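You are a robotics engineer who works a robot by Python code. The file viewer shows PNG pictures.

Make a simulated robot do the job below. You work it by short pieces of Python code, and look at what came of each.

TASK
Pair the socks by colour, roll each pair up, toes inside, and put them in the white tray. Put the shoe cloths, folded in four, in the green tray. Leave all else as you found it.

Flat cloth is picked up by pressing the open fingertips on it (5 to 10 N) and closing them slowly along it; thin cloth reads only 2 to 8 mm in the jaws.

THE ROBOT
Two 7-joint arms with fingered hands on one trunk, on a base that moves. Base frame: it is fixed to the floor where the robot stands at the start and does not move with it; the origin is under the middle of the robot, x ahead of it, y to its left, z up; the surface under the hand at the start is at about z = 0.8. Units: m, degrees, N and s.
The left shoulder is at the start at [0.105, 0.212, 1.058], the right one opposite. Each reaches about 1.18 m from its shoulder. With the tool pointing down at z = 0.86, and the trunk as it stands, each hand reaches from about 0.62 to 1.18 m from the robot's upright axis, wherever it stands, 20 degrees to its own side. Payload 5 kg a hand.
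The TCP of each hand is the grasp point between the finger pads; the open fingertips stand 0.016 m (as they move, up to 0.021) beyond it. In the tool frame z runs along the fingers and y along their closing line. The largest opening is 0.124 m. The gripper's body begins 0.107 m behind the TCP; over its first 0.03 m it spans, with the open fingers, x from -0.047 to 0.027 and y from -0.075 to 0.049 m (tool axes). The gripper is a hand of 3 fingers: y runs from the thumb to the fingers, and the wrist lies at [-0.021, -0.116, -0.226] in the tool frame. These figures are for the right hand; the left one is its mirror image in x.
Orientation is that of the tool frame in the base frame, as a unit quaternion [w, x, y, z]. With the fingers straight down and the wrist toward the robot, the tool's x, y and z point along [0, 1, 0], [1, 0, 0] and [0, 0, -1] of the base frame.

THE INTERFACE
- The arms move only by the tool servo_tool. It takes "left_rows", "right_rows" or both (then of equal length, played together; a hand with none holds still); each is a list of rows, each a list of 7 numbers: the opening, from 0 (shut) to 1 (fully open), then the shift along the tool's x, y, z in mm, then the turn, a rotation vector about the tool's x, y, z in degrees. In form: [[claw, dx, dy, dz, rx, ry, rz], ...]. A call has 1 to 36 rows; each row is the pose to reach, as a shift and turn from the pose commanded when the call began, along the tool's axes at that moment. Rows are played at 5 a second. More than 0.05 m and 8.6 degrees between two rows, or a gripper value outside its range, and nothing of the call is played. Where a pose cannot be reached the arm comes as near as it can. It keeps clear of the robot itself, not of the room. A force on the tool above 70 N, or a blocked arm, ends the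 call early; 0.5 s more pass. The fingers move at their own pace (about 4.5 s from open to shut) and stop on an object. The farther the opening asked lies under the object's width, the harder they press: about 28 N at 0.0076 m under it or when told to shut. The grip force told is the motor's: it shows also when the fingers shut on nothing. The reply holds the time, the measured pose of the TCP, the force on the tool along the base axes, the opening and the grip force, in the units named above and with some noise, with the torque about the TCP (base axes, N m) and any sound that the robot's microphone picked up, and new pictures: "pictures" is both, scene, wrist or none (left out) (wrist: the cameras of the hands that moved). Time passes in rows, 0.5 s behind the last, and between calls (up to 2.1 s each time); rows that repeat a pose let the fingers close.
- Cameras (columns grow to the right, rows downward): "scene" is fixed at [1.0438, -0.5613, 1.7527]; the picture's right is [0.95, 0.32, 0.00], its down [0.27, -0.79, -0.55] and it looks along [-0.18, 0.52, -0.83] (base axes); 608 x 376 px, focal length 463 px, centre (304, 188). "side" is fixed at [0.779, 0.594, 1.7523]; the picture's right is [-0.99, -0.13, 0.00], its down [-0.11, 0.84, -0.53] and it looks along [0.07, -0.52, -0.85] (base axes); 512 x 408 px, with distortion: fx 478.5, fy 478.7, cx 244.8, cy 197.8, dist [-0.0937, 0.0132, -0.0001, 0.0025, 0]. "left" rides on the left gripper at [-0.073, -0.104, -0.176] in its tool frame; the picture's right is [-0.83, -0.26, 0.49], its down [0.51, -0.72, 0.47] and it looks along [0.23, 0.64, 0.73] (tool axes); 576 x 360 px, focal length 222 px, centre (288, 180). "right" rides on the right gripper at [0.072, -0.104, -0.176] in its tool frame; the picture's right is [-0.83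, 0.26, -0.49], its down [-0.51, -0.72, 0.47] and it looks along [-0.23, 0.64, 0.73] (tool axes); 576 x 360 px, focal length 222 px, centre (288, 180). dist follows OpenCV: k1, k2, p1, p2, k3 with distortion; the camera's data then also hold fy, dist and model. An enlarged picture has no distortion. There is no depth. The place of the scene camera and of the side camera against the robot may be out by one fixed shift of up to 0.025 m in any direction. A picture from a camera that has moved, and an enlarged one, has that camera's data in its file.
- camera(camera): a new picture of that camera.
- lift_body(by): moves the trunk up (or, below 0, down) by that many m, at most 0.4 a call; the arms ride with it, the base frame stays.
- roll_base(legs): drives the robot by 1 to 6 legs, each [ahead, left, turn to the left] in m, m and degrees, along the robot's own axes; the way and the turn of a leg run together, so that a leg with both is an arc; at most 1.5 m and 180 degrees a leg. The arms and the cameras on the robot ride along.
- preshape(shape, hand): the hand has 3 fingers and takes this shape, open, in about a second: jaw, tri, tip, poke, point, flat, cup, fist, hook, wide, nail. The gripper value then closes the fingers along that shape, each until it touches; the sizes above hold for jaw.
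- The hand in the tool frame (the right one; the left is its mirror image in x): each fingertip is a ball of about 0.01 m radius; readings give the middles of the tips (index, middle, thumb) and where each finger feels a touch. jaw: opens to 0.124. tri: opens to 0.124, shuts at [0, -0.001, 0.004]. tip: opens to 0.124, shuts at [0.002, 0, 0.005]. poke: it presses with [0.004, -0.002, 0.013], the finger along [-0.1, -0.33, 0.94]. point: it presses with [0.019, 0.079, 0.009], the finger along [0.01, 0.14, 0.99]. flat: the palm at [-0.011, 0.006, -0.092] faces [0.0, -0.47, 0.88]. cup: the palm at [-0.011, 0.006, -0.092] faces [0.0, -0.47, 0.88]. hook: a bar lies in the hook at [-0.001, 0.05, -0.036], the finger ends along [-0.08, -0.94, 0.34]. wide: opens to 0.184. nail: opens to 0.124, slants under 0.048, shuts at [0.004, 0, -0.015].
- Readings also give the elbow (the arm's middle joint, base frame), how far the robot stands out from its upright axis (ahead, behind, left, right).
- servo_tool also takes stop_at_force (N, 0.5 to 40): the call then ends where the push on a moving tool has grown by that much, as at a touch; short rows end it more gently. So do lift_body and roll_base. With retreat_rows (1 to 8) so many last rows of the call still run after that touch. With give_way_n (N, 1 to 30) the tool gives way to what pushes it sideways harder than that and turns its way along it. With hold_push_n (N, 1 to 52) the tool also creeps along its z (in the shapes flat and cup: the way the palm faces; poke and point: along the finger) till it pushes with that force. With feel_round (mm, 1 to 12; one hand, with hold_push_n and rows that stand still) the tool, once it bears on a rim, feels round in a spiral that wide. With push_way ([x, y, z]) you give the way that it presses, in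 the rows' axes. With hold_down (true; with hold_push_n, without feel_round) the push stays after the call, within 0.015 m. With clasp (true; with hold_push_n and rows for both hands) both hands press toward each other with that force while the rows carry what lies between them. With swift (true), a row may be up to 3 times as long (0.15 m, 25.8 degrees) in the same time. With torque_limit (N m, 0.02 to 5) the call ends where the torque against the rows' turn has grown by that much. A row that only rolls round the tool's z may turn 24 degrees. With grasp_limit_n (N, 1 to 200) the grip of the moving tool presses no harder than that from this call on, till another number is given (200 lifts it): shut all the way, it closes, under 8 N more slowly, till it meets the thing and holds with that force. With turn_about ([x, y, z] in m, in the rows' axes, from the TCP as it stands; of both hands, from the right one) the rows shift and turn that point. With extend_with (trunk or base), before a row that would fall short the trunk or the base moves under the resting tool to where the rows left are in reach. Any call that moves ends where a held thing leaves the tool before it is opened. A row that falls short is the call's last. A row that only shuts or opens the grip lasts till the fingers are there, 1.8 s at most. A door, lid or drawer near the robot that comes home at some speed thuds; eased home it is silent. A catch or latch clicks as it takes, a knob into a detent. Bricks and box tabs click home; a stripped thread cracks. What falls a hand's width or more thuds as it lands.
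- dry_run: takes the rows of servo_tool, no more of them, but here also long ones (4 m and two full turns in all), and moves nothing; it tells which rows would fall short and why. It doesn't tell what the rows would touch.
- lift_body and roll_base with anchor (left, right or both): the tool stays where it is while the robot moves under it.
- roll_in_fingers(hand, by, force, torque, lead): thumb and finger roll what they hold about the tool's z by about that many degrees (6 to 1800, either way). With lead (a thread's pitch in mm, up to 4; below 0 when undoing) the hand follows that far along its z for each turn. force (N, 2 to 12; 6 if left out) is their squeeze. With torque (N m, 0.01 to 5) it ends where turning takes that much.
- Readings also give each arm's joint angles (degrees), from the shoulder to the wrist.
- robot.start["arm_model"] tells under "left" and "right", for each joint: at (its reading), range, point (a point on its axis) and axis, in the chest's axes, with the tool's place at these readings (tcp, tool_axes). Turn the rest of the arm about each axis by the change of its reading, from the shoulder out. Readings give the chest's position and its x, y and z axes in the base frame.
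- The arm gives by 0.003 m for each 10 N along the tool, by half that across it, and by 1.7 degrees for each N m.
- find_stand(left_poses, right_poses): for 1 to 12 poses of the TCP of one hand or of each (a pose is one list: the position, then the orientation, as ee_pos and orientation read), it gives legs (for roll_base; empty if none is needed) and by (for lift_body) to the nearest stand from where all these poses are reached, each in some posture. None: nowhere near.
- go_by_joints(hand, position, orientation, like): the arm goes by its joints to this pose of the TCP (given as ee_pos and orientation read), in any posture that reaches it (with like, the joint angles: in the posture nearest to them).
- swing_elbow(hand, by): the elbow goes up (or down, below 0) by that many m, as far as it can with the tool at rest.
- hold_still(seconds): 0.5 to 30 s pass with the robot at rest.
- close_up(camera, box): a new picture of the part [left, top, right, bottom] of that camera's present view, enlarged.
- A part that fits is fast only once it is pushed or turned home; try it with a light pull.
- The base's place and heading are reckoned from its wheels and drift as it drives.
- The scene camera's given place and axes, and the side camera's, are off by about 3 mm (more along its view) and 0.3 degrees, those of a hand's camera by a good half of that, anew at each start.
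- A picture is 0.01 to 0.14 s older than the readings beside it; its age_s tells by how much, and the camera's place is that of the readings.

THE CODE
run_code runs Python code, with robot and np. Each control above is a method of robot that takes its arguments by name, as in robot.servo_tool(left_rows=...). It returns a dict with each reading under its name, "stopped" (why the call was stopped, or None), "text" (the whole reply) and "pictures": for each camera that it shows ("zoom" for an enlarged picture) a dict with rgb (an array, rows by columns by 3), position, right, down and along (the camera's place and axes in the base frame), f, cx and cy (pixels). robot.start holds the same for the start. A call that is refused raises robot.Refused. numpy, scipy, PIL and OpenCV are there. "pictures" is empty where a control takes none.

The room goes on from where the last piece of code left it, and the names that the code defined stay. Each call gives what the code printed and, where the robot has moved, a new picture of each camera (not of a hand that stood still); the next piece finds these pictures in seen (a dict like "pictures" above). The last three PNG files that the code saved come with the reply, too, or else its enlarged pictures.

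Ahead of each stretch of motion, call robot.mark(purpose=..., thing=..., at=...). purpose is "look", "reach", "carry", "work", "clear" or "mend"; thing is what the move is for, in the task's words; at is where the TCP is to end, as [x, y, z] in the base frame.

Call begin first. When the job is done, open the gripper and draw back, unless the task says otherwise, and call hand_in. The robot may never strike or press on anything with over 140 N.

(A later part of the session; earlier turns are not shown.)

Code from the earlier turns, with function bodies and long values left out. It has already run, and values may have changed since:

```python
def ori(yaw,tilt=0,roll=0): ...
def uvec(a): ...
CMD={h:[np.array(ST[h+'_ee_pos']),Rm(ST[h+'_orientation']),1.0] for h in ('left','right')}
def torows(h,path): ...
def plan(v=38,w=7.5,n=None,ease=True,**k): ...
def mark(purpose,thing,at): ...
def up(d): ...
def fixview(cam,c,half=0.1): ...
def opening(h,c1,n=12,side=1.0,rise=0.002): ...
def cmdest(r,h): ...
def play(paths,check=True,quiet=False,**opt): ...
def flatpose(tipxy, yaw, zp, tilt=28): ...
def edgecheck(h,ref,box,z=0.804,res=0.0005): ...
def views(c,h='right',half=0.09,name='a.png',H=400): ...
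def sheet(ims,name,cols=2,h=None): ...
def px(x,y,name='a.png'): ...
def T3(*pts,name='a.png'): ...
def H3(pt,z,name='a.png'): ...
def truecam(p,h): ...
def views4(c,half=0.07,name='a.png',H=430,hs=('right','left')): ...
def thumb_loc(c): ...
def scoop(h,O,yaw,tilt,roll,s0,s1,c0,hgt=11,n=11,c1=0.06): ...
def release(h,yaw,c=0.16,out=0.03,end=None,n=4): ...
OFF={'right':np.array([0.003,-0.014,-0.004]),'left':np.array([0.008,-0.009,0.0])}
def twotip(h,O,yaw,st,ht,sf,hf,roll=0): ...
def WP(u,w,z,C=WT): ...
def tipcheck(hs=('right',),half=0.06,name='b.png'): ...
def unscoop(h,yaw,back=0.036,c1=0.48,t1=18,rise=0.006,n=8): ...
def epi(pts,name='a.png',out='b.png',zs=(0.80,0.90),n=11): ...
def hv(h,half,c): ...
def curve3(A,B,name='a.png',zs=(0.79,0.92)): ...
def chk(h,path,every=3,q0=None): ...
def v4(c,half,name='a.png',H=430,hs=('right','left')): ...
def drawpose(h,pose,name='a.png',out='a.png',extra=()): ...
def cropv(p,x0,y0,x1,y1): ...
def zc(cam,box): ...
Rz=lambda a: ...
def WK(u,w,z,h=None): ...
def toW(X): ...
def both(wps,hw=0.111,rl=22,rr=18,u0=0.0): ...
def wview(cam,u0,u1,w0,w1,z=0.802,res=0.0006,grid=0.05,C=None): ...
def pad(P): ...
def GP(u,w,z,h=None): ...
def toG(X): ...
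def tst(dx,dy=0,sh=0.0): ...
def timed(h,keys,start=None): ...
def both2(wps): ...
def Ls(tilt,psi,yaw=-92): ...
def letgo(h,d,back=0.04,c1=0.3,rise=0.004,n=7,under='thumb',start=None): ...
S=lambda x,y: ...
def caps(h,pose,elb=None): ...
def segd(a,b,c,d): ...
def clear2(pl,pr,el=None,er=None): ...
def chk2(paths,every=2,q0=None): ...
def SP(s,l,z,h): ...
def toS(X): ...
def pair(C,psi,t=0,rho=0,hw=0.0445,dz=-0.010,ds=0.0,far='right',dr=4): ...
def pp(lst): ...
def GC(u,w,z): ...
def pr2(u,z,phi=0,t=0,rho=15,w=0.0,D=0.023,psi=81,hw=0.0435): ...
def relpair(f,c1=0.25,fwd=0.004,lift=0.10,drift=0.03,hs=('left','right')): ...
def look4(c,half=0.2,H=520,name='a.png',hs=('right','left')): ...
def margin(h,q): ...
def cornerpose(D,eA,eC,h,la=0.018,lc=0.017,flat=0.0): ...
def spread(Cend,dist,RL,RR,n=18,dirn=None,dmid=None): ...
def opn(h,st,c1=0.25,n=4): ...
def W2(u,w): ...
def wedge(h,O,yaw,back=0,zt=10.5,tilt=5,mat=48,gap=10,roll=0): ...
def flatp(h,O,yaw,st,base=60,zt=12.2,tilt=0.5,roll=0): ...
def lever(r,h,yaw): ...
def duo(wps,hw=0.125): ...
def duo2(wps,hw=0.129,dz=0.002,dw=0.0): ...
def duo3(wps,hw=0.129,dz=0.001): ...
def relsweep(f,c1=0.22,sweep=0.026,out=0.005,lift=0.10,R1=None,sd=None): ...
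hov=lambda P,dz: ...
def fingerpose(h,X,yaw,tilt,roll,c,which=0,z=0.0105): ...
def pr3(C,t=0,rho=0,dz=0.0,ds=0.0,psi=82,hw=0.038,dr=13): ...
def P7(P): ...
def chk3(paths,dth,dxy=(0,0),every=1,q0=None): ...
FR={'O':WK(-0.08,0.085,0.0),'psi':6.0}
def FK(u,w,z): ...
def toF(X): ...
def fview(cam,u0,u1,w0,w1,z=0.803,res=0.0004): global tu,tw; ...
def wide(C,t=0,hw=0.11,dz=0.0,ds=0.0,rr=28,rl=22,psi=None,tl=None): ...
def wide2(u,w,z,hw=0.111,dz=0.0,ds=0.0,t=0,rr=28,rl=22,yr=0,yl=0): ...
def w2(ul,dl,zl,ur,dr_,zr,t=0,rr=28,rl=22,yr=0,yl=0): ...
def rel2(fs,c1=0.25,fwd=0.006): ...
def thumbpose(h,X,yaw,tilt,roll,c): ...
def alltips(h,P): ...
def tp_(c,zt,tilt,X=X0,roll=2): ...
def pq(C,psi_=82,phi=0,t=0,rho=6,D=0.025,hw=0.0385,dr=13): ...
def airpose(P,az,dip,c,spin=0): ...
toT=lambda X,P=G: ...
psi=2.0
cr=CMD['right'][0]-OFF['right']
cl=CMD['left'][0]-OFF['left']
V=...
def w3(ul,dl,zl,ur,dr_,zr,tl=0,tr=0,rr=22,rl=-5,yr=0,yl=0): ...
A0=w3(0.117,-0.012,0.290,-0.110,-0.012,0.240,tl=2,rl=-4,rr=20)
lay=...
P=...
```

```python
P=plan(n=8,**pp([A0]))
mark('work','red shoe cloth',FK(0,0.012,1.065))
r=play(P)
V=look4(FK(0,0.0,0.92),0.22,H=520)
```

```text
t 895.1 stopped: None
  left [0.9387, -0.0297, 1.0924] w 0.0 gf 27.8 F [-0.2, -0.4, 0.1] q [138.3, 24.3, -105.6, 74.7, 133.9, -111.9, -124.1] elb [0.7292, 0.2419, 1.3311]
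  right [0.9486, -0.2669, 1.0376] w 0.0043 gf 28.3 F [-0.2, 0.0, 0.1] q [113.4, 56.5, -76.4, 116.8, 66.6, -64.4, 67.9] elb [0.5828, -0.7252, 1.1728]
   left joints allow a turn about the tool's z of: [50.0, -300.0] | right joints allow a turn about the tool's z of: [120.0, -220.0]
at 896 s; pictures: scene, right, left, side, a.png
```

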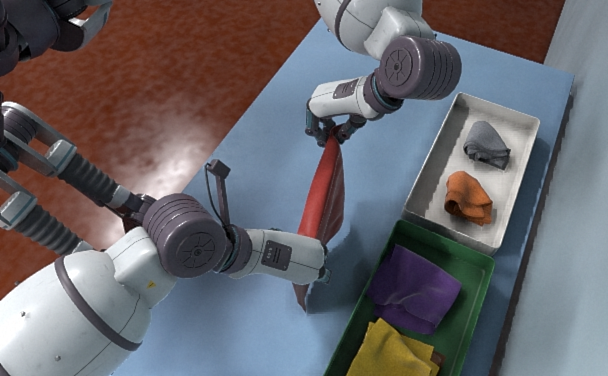

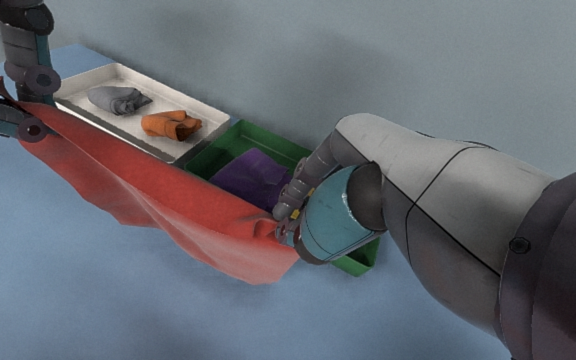

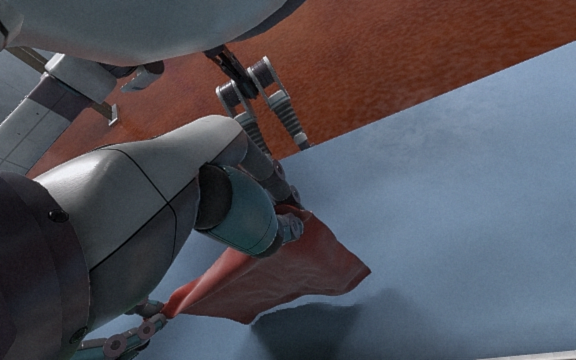

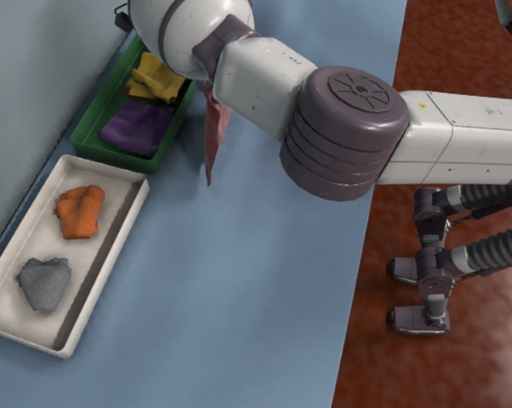

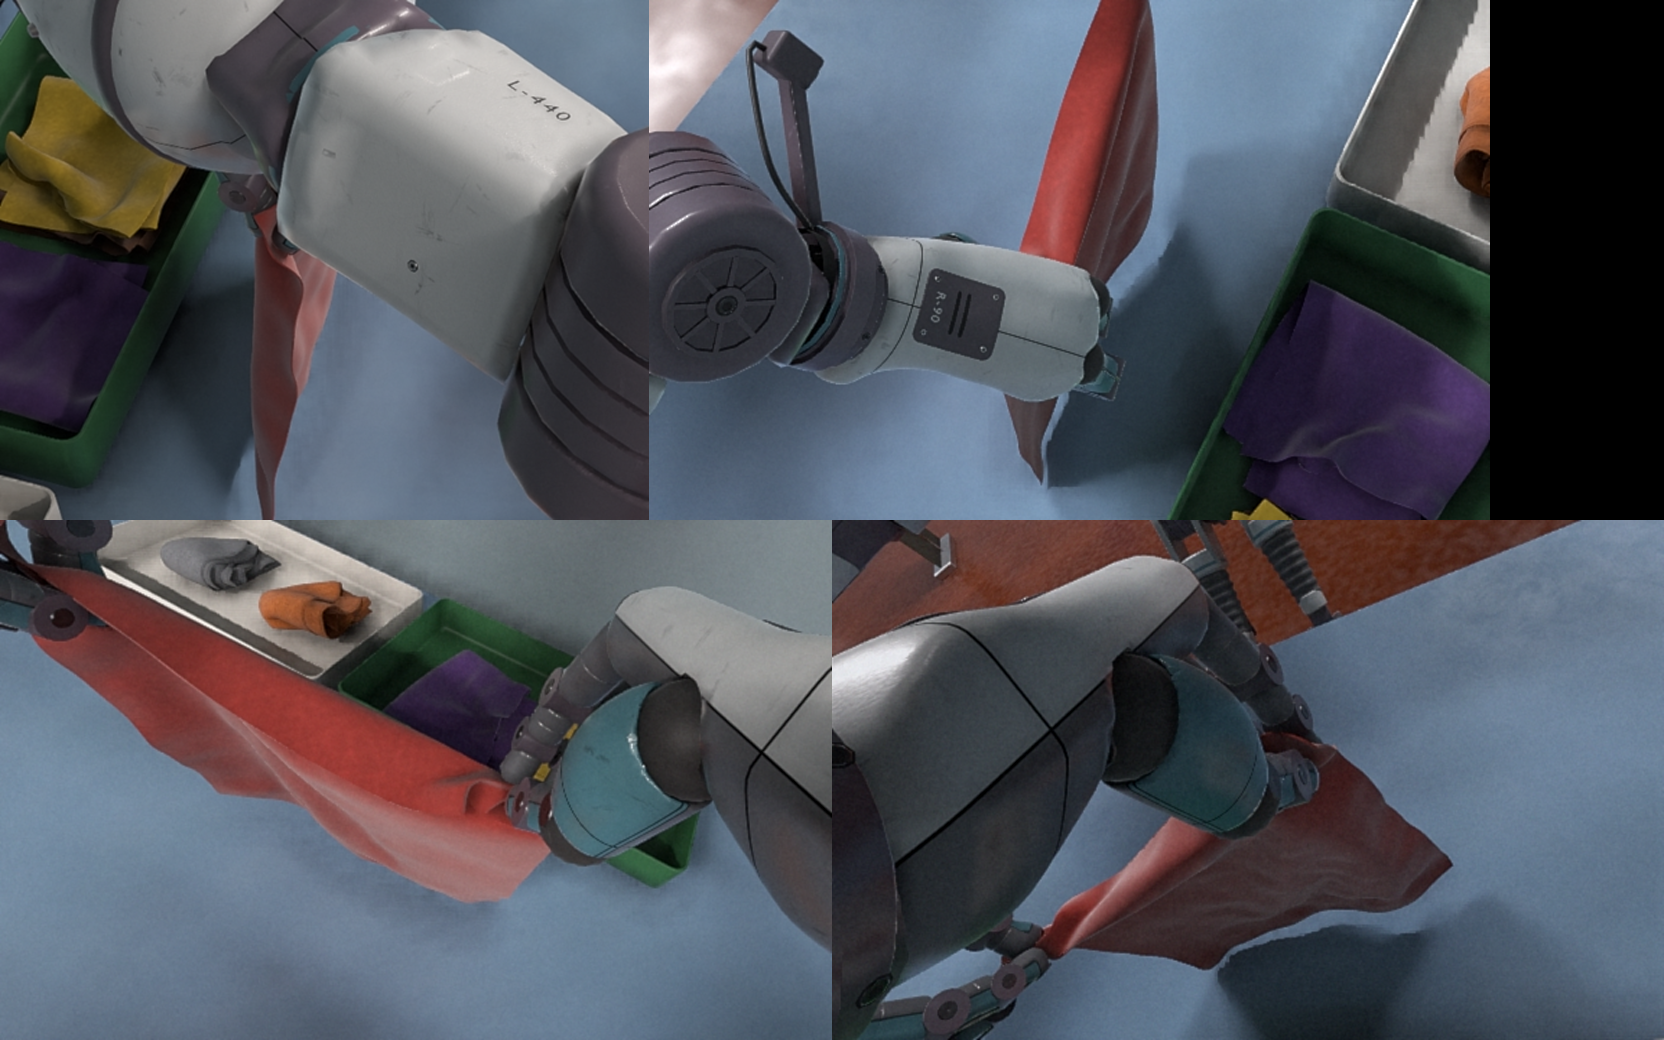

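```python
V=[fixview('side',FK(0.14,0.01,0.83),0.05),hv('left',0.16,FK(0.0,0.01,0.82)),fixview('scene',FK(-0.13,0.01,0.82),0.05),hv('right',0.16,FK(-0.02,0.01,0.82))]
sheet(V,'b.png',h=480)
X,e=T3((1042,487),(1212,968)); print('BR',toF(X),e)
X,e=T3((1042,487),(465,902)); print('BR',toF(X),e)
X,e=T3((268,519),(1452,864)); print('BL',toF(X),e)
```

```text
BR [-118.7   19.2    3.2] [0.0031 0.0031]
BR [-94.3  16.3 -49.1] [0.0089 0.0089]
BL [157.2  25.2  31.2] [0.002 0.002]
at 896 s; pictures: b.png
```

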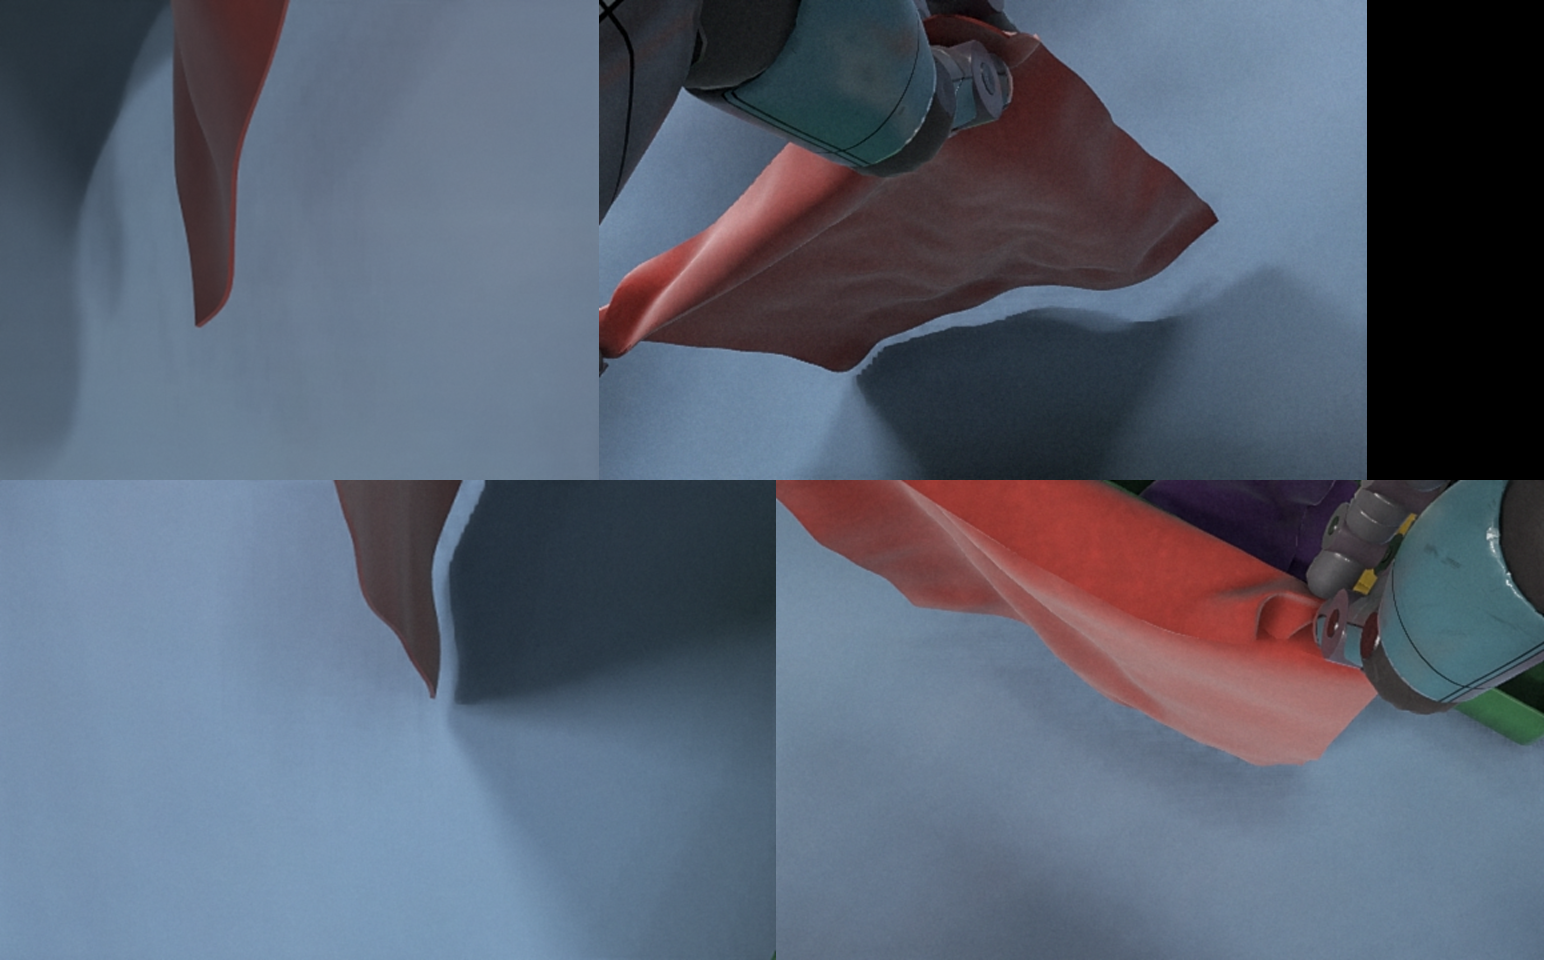

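```python
lay=[w3(0.118,-0.006,0.268,-0.112,-0.006,0.238,tl=2,rl=-4,rr=20),w3(0.118,0.032,0.234,-0.112,0.031,0.206,rl=-3,rr=20),w3(0.118,0.10,0.18,-0.112,0.096,0.153,tl=-2,tr=-3,rl=-3,rr=18),w3(0.118,0.172,0.122,-0.112,0.168,0.096,tl=-3,tr=-3,rl=-2,rr=16)]
P=plan(v=22,**pp(lay)); print(len(P['left'])); q=chk2(P,every=4)
mark('work','red shoe cloth',FK(0.003,-0.17,0.909))
r=play(P)
sheet([fview(c,-0.19,0.20,-0.22,0.07) for c in ('scene','side','right','left')],'b.png',h=620)
```

```text
14
0 (np.float64(0.167), 6, 8) {'left': (0, 0, 75), 'right': (0, 0, 117)}
4 (np.float64(0.172), 6, 8) {'left': (0, 0, 85), 'right': (0, 0, 125)}
8 (np.float64(0.164), 6, 8) {'left': (0, 0, 97), 'right': (0, 0, 132)}
12 (np.float64(0.161), 6, 8) {'left': (0, 0, 106), 'right': (0, 0, 139)}
13 (np.float64(0.161), 6, 8) {'left': (0, 0, 107), 'right': (0, 0, 139)}
{'left': array([ 130.,   36., -110.,  107.,  131.,  -91., -112.]), 'right': array([101.,  67., -84., 140.,  47., -65.,  83.])}
t 899.3 stopped: None
  left [0.7551, -0.0352, 0.9249] w 0.0 gf 28.1 F [-0.1, -0.4, -0.2] q [130.5, 35.4, -109.9, 107.2, 130.8, -90.8, -112.3] elb [0.7029, 0.327, 1.26]
  right [0.7689, -0.2747, 0.8925] w 0.0043 gf 28.0 F [0.2, 0.2, 0.2] q [101.3, 66.9, -84.2, 140.0, 46.1, -65.2, 83.7] elb [0.5001, -0.7711, 1.1311]
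   left joints allow a turn about the tool's z of: [80.0, -110.0] | right joints allow a turn about the tool's z of: [90.0, -240.0]
at 899 s; pictures: scene, right, left, side, b.png
```

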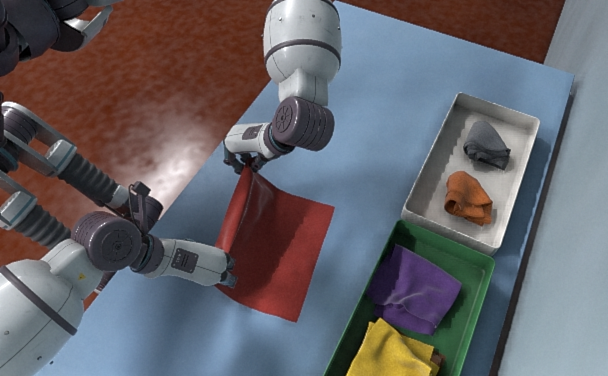

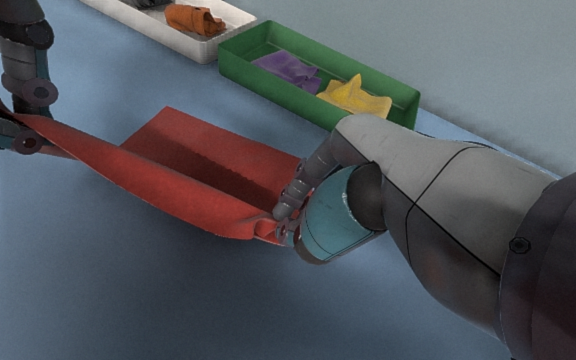

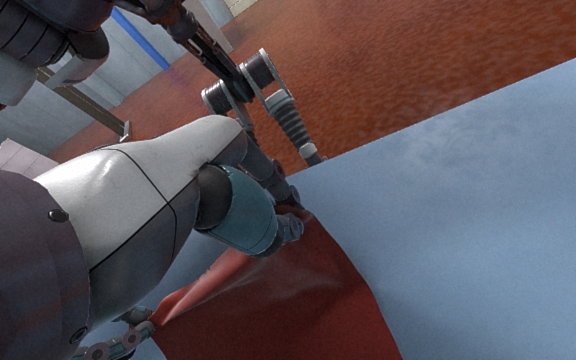

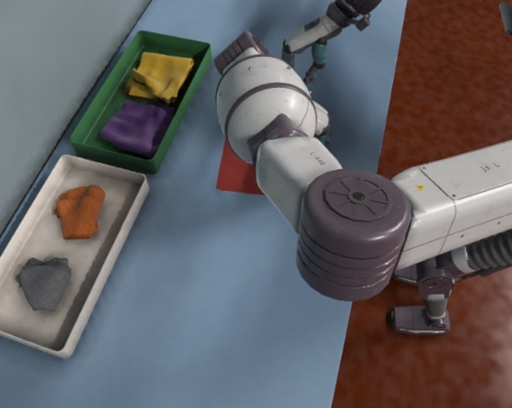

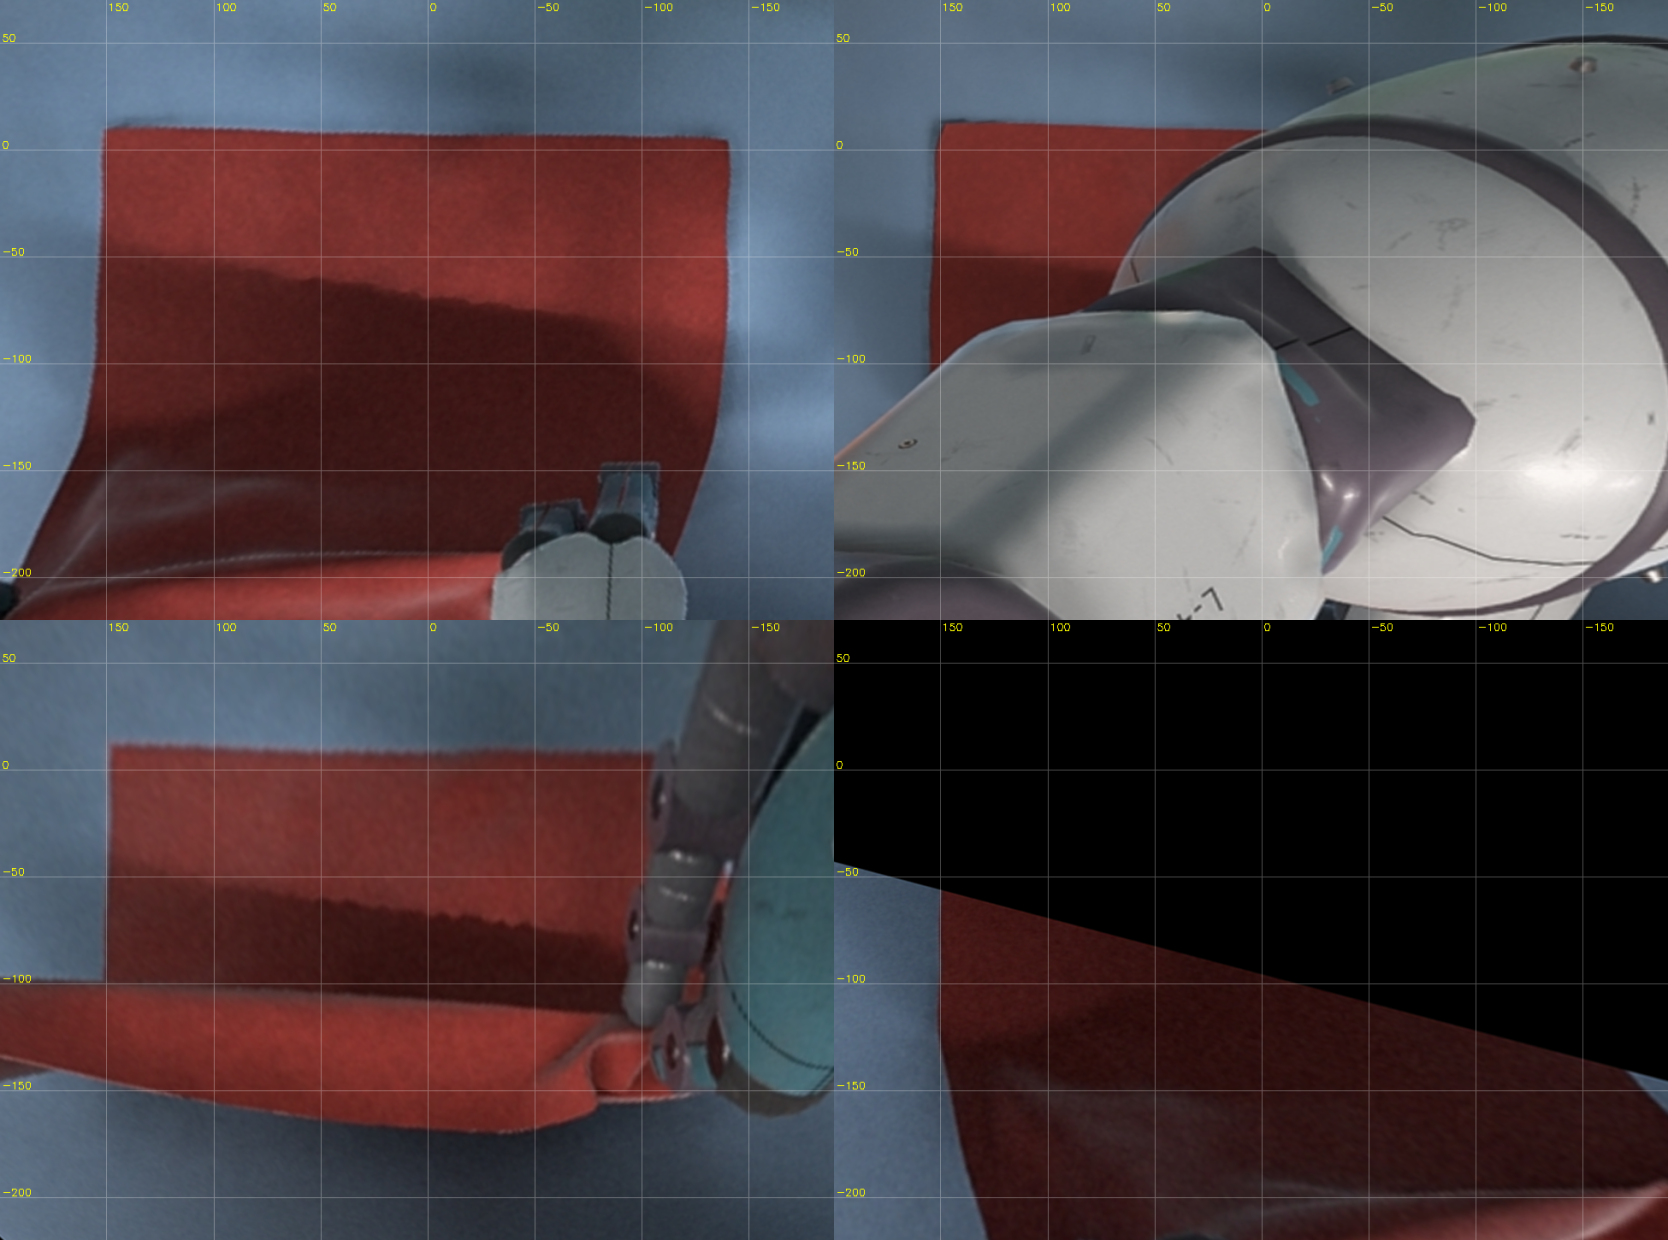

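```python
O=FK(0.006,0.009,0); FR['O']=O; FR['psi']=0.7; psi=0.7
print(toF(CMD['left'][0]-OFF['left']),toF(CMD['right'][0]-OFF['right']))
W=[w3(0.113,0.146,0.112,-0.119,0.150,0.086,tl=-1,tr=-4,rl=-2,rr=14,yl=1,yr=1),w3(0.117,0.106,0.085,-0.117,0.119,0.067,tl=0,tr=-7,rl=0,rr=11,yl=3),w3(0.120,0.070,0.053,-0.115,0.093,0.047,tl=0,tr=-10,rl=2,rr=8,yl=5,yr=-3)]
P=plan(v=15,w=4,**pp(W)); print(len(P['left'])); q=chk2(P,every=4)
mark('work','red shoe cloth',FK(0.002,-0.082,0.85))
r=play(P)
look4(FK(0.0,-0.07,0.82),0.19,H=500)
sheet([fview(c,-0.19,0.19,-0.19,0.04,z=0.805) for c in ('scene','side','right','left')],'b.png',h=560)
```

```text
[ 107.7 -183.4  121.9] [-121.9 -174.4   95.5]
12
0 (np.float64(0.16), 6, 8) {'left': (0, 0, 106), 'right': (0, 0, 139)}
4 (np.float64(0.157), 6, 8) {'left': (0, 0, 100), 'right': (0, 0, 134)}
8 (np.float64(0.154), 6, 8) {'left': (0, 0, 92), 'right': (0, 0, 127)}
11 (np.float64(0.151), 6, 8) {'left': (0, 0, 89), 'right': (0, 0, 124)}
{'left': array([ 124.,   32., -110.,   89.,  127.,  -90., -124.]), 'right': array([103.,  55., -87., 124.,  52., -73.,  79.])}
t 902.2 stopped: None
  left [0.8682, -0.0217, 0.8563] w 0.0 gf 28.2 F [-0.6, -0.9, 0.2] q [124.2, 32.4, -110.3, 89.2, 126.8, -90.3, -124.4] elb [0.7198, 0.3049, 1.2159]
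  right [0.8503, -0.2667, 0.8444] w 0.0043 gf 27.8 F [0.0, 0.6, 0.2] q [103.2, 54.7, -86.3, 124.4, 51.6, -72.9, 79.3] elb [0.584, -0.716, 1.1119]
   left joints allow a turn about the tool's z of: [70.0, -110.0] | right joints allow a turn about the tool's z of: [100.0, -230.0]
at 903 s; pictures: scene, right, left, side, a.png, b.png
```

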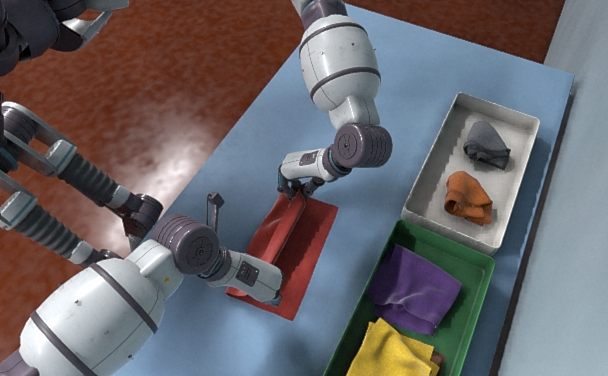

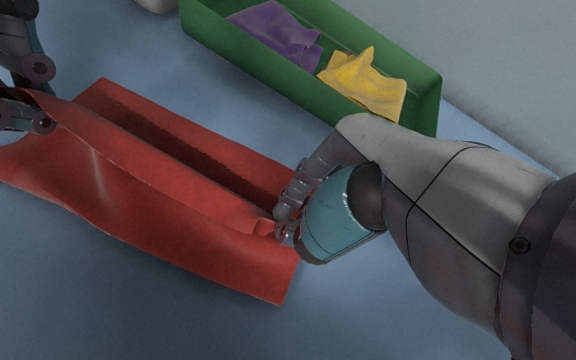

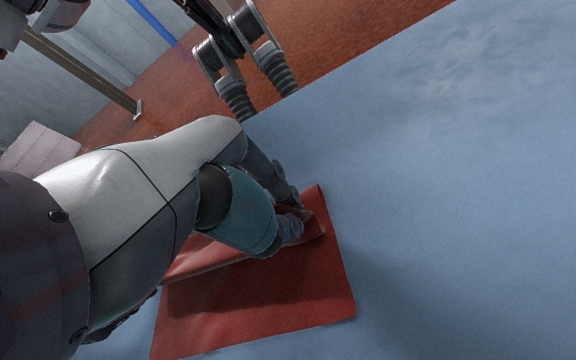

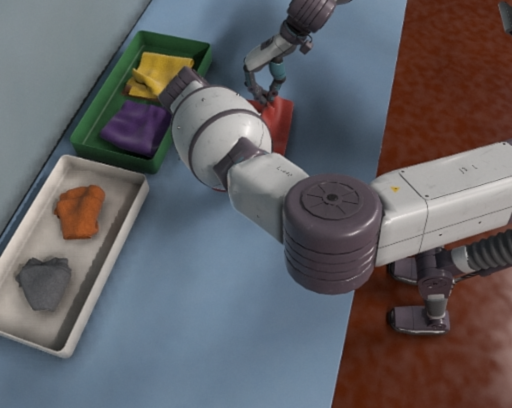

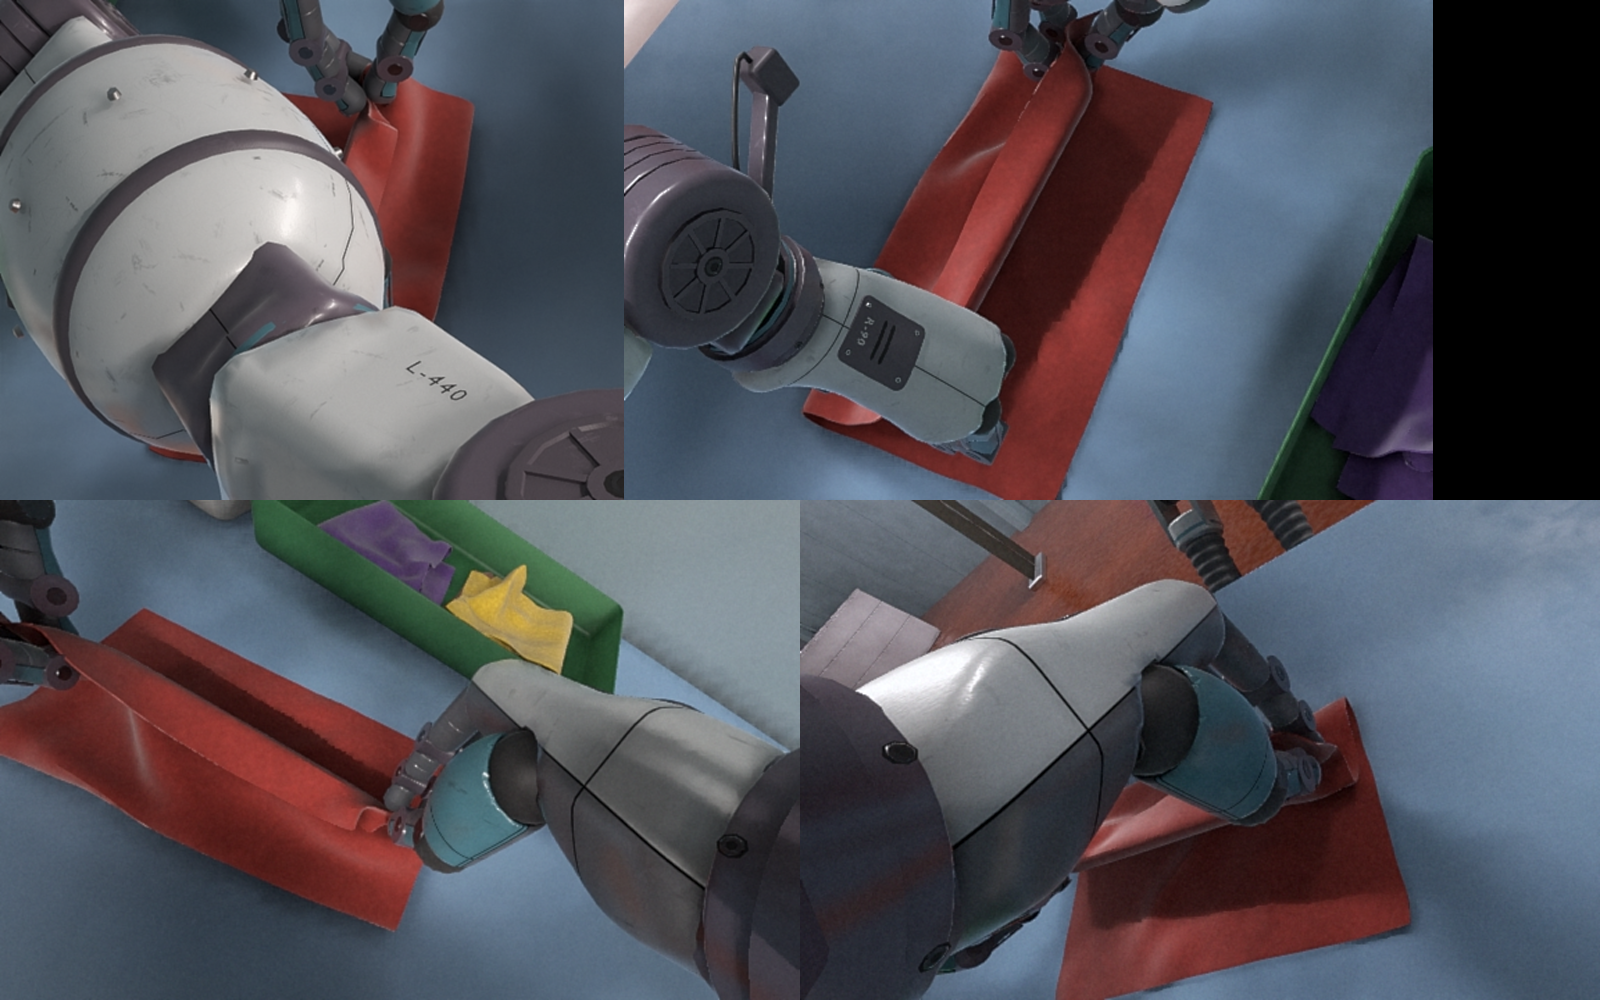

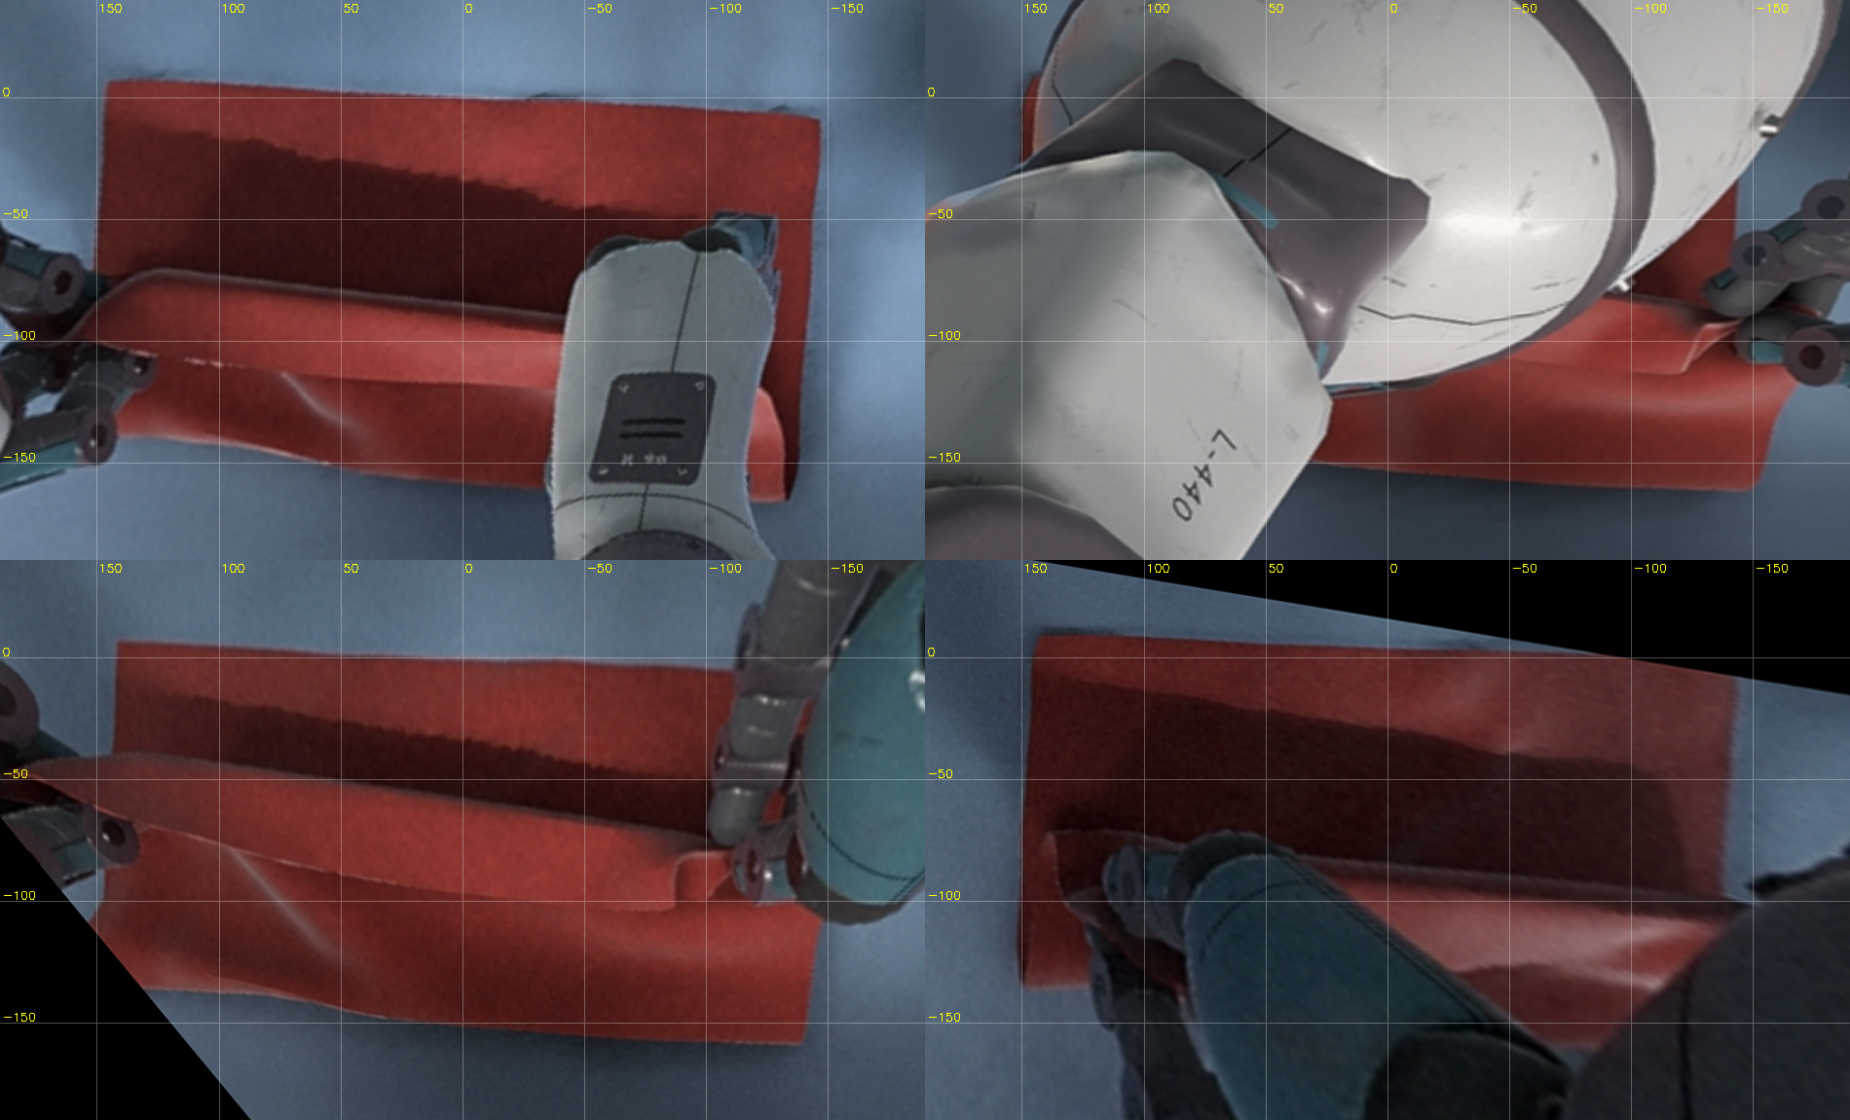

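```python
O=FK(0.0,-0.001,0); FR['O']=O; FR['psi']=-2.4; psi=-2.4
print(toF(CMD['left'][0]-OFF['left']),toF(CMD['right'][0]-OFF['right']))
W=[w3(0.118,0.058,0.040,-0.114,0.072,0.037,tl=-9,tr=-19,rl=2,rr=7,yl=7,yr=-1),w3(0.119,0.041,0.028,-0.114,0.058,0.028,tl=-18,tr=-28,rl=2,rr=6,yl=6,yr=-2)]
P=plan(v=10,w=3.5,**pp(W)); print(len(P['left'])); q=chk2(P,every=3)
mark('work','red shoe cloth',FK(0.002,-0.05,0.828))
r=play(P)
look4(FK(0.0,-0.06,0.82),0.19,H=500)
sheet([fview(c,-0.19,0.19,-0.19,0.04,z=0.805) for c in ('scene','side','right','left')],'b.png',h=560)
```

```text
[115.9 -75.5  53.3] [-119.7  -85.5   47.4]
8
0 (np.float64(0.15), 6, 8) {'left': (0, 0, 88), 'right': (0, 0, 123)}
3 (np.float64(0.147), 6, 8) {'left': (0, 0, 77), 'right': (0, 0, 116)}
6 (np.float64(0.147), 6, 8) {'left': (0, 0, 65), 'right': (0, 0, 109)}
7 (np.float64(0.147), 6, 8) {'left': (0, 0, 64), 'right': (0, 0, 108)}
{'left': array([ 117.,   23., -110.,   65.,  136., -108., -136.]), 'right': array([105.,  47., -86., 108.,  72., -78.,  69.])}
t 904.7 stopped: None
  left [0.9027, -0.0199, 0.8318] w 0.0 gf 28.0 F [-0.1, -0.2, 0.3] q [117.1, 22.5, -110.5, 64.7, 136.7, -108.5, -135.8] elb [0.7511, 0.2279, 1.1621]
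  right [0.8777, -0.2621, 0.8257] w 0.0043 gf 28.0 F [-0.5, 0.2, 0.2] q [105.6, 47.4, -86.7, 108.5, 71.9, -77.7, 69.1] elb [0.63, -0.6739, 1.113]
   left joints allow a turn about the tool's z of: [40.0, -130.0] | right joints allow a turn about the tool's z of: [140.0, -210.0]
at 905 s; pictures: scene, right, left, side, a.png, b.png
```

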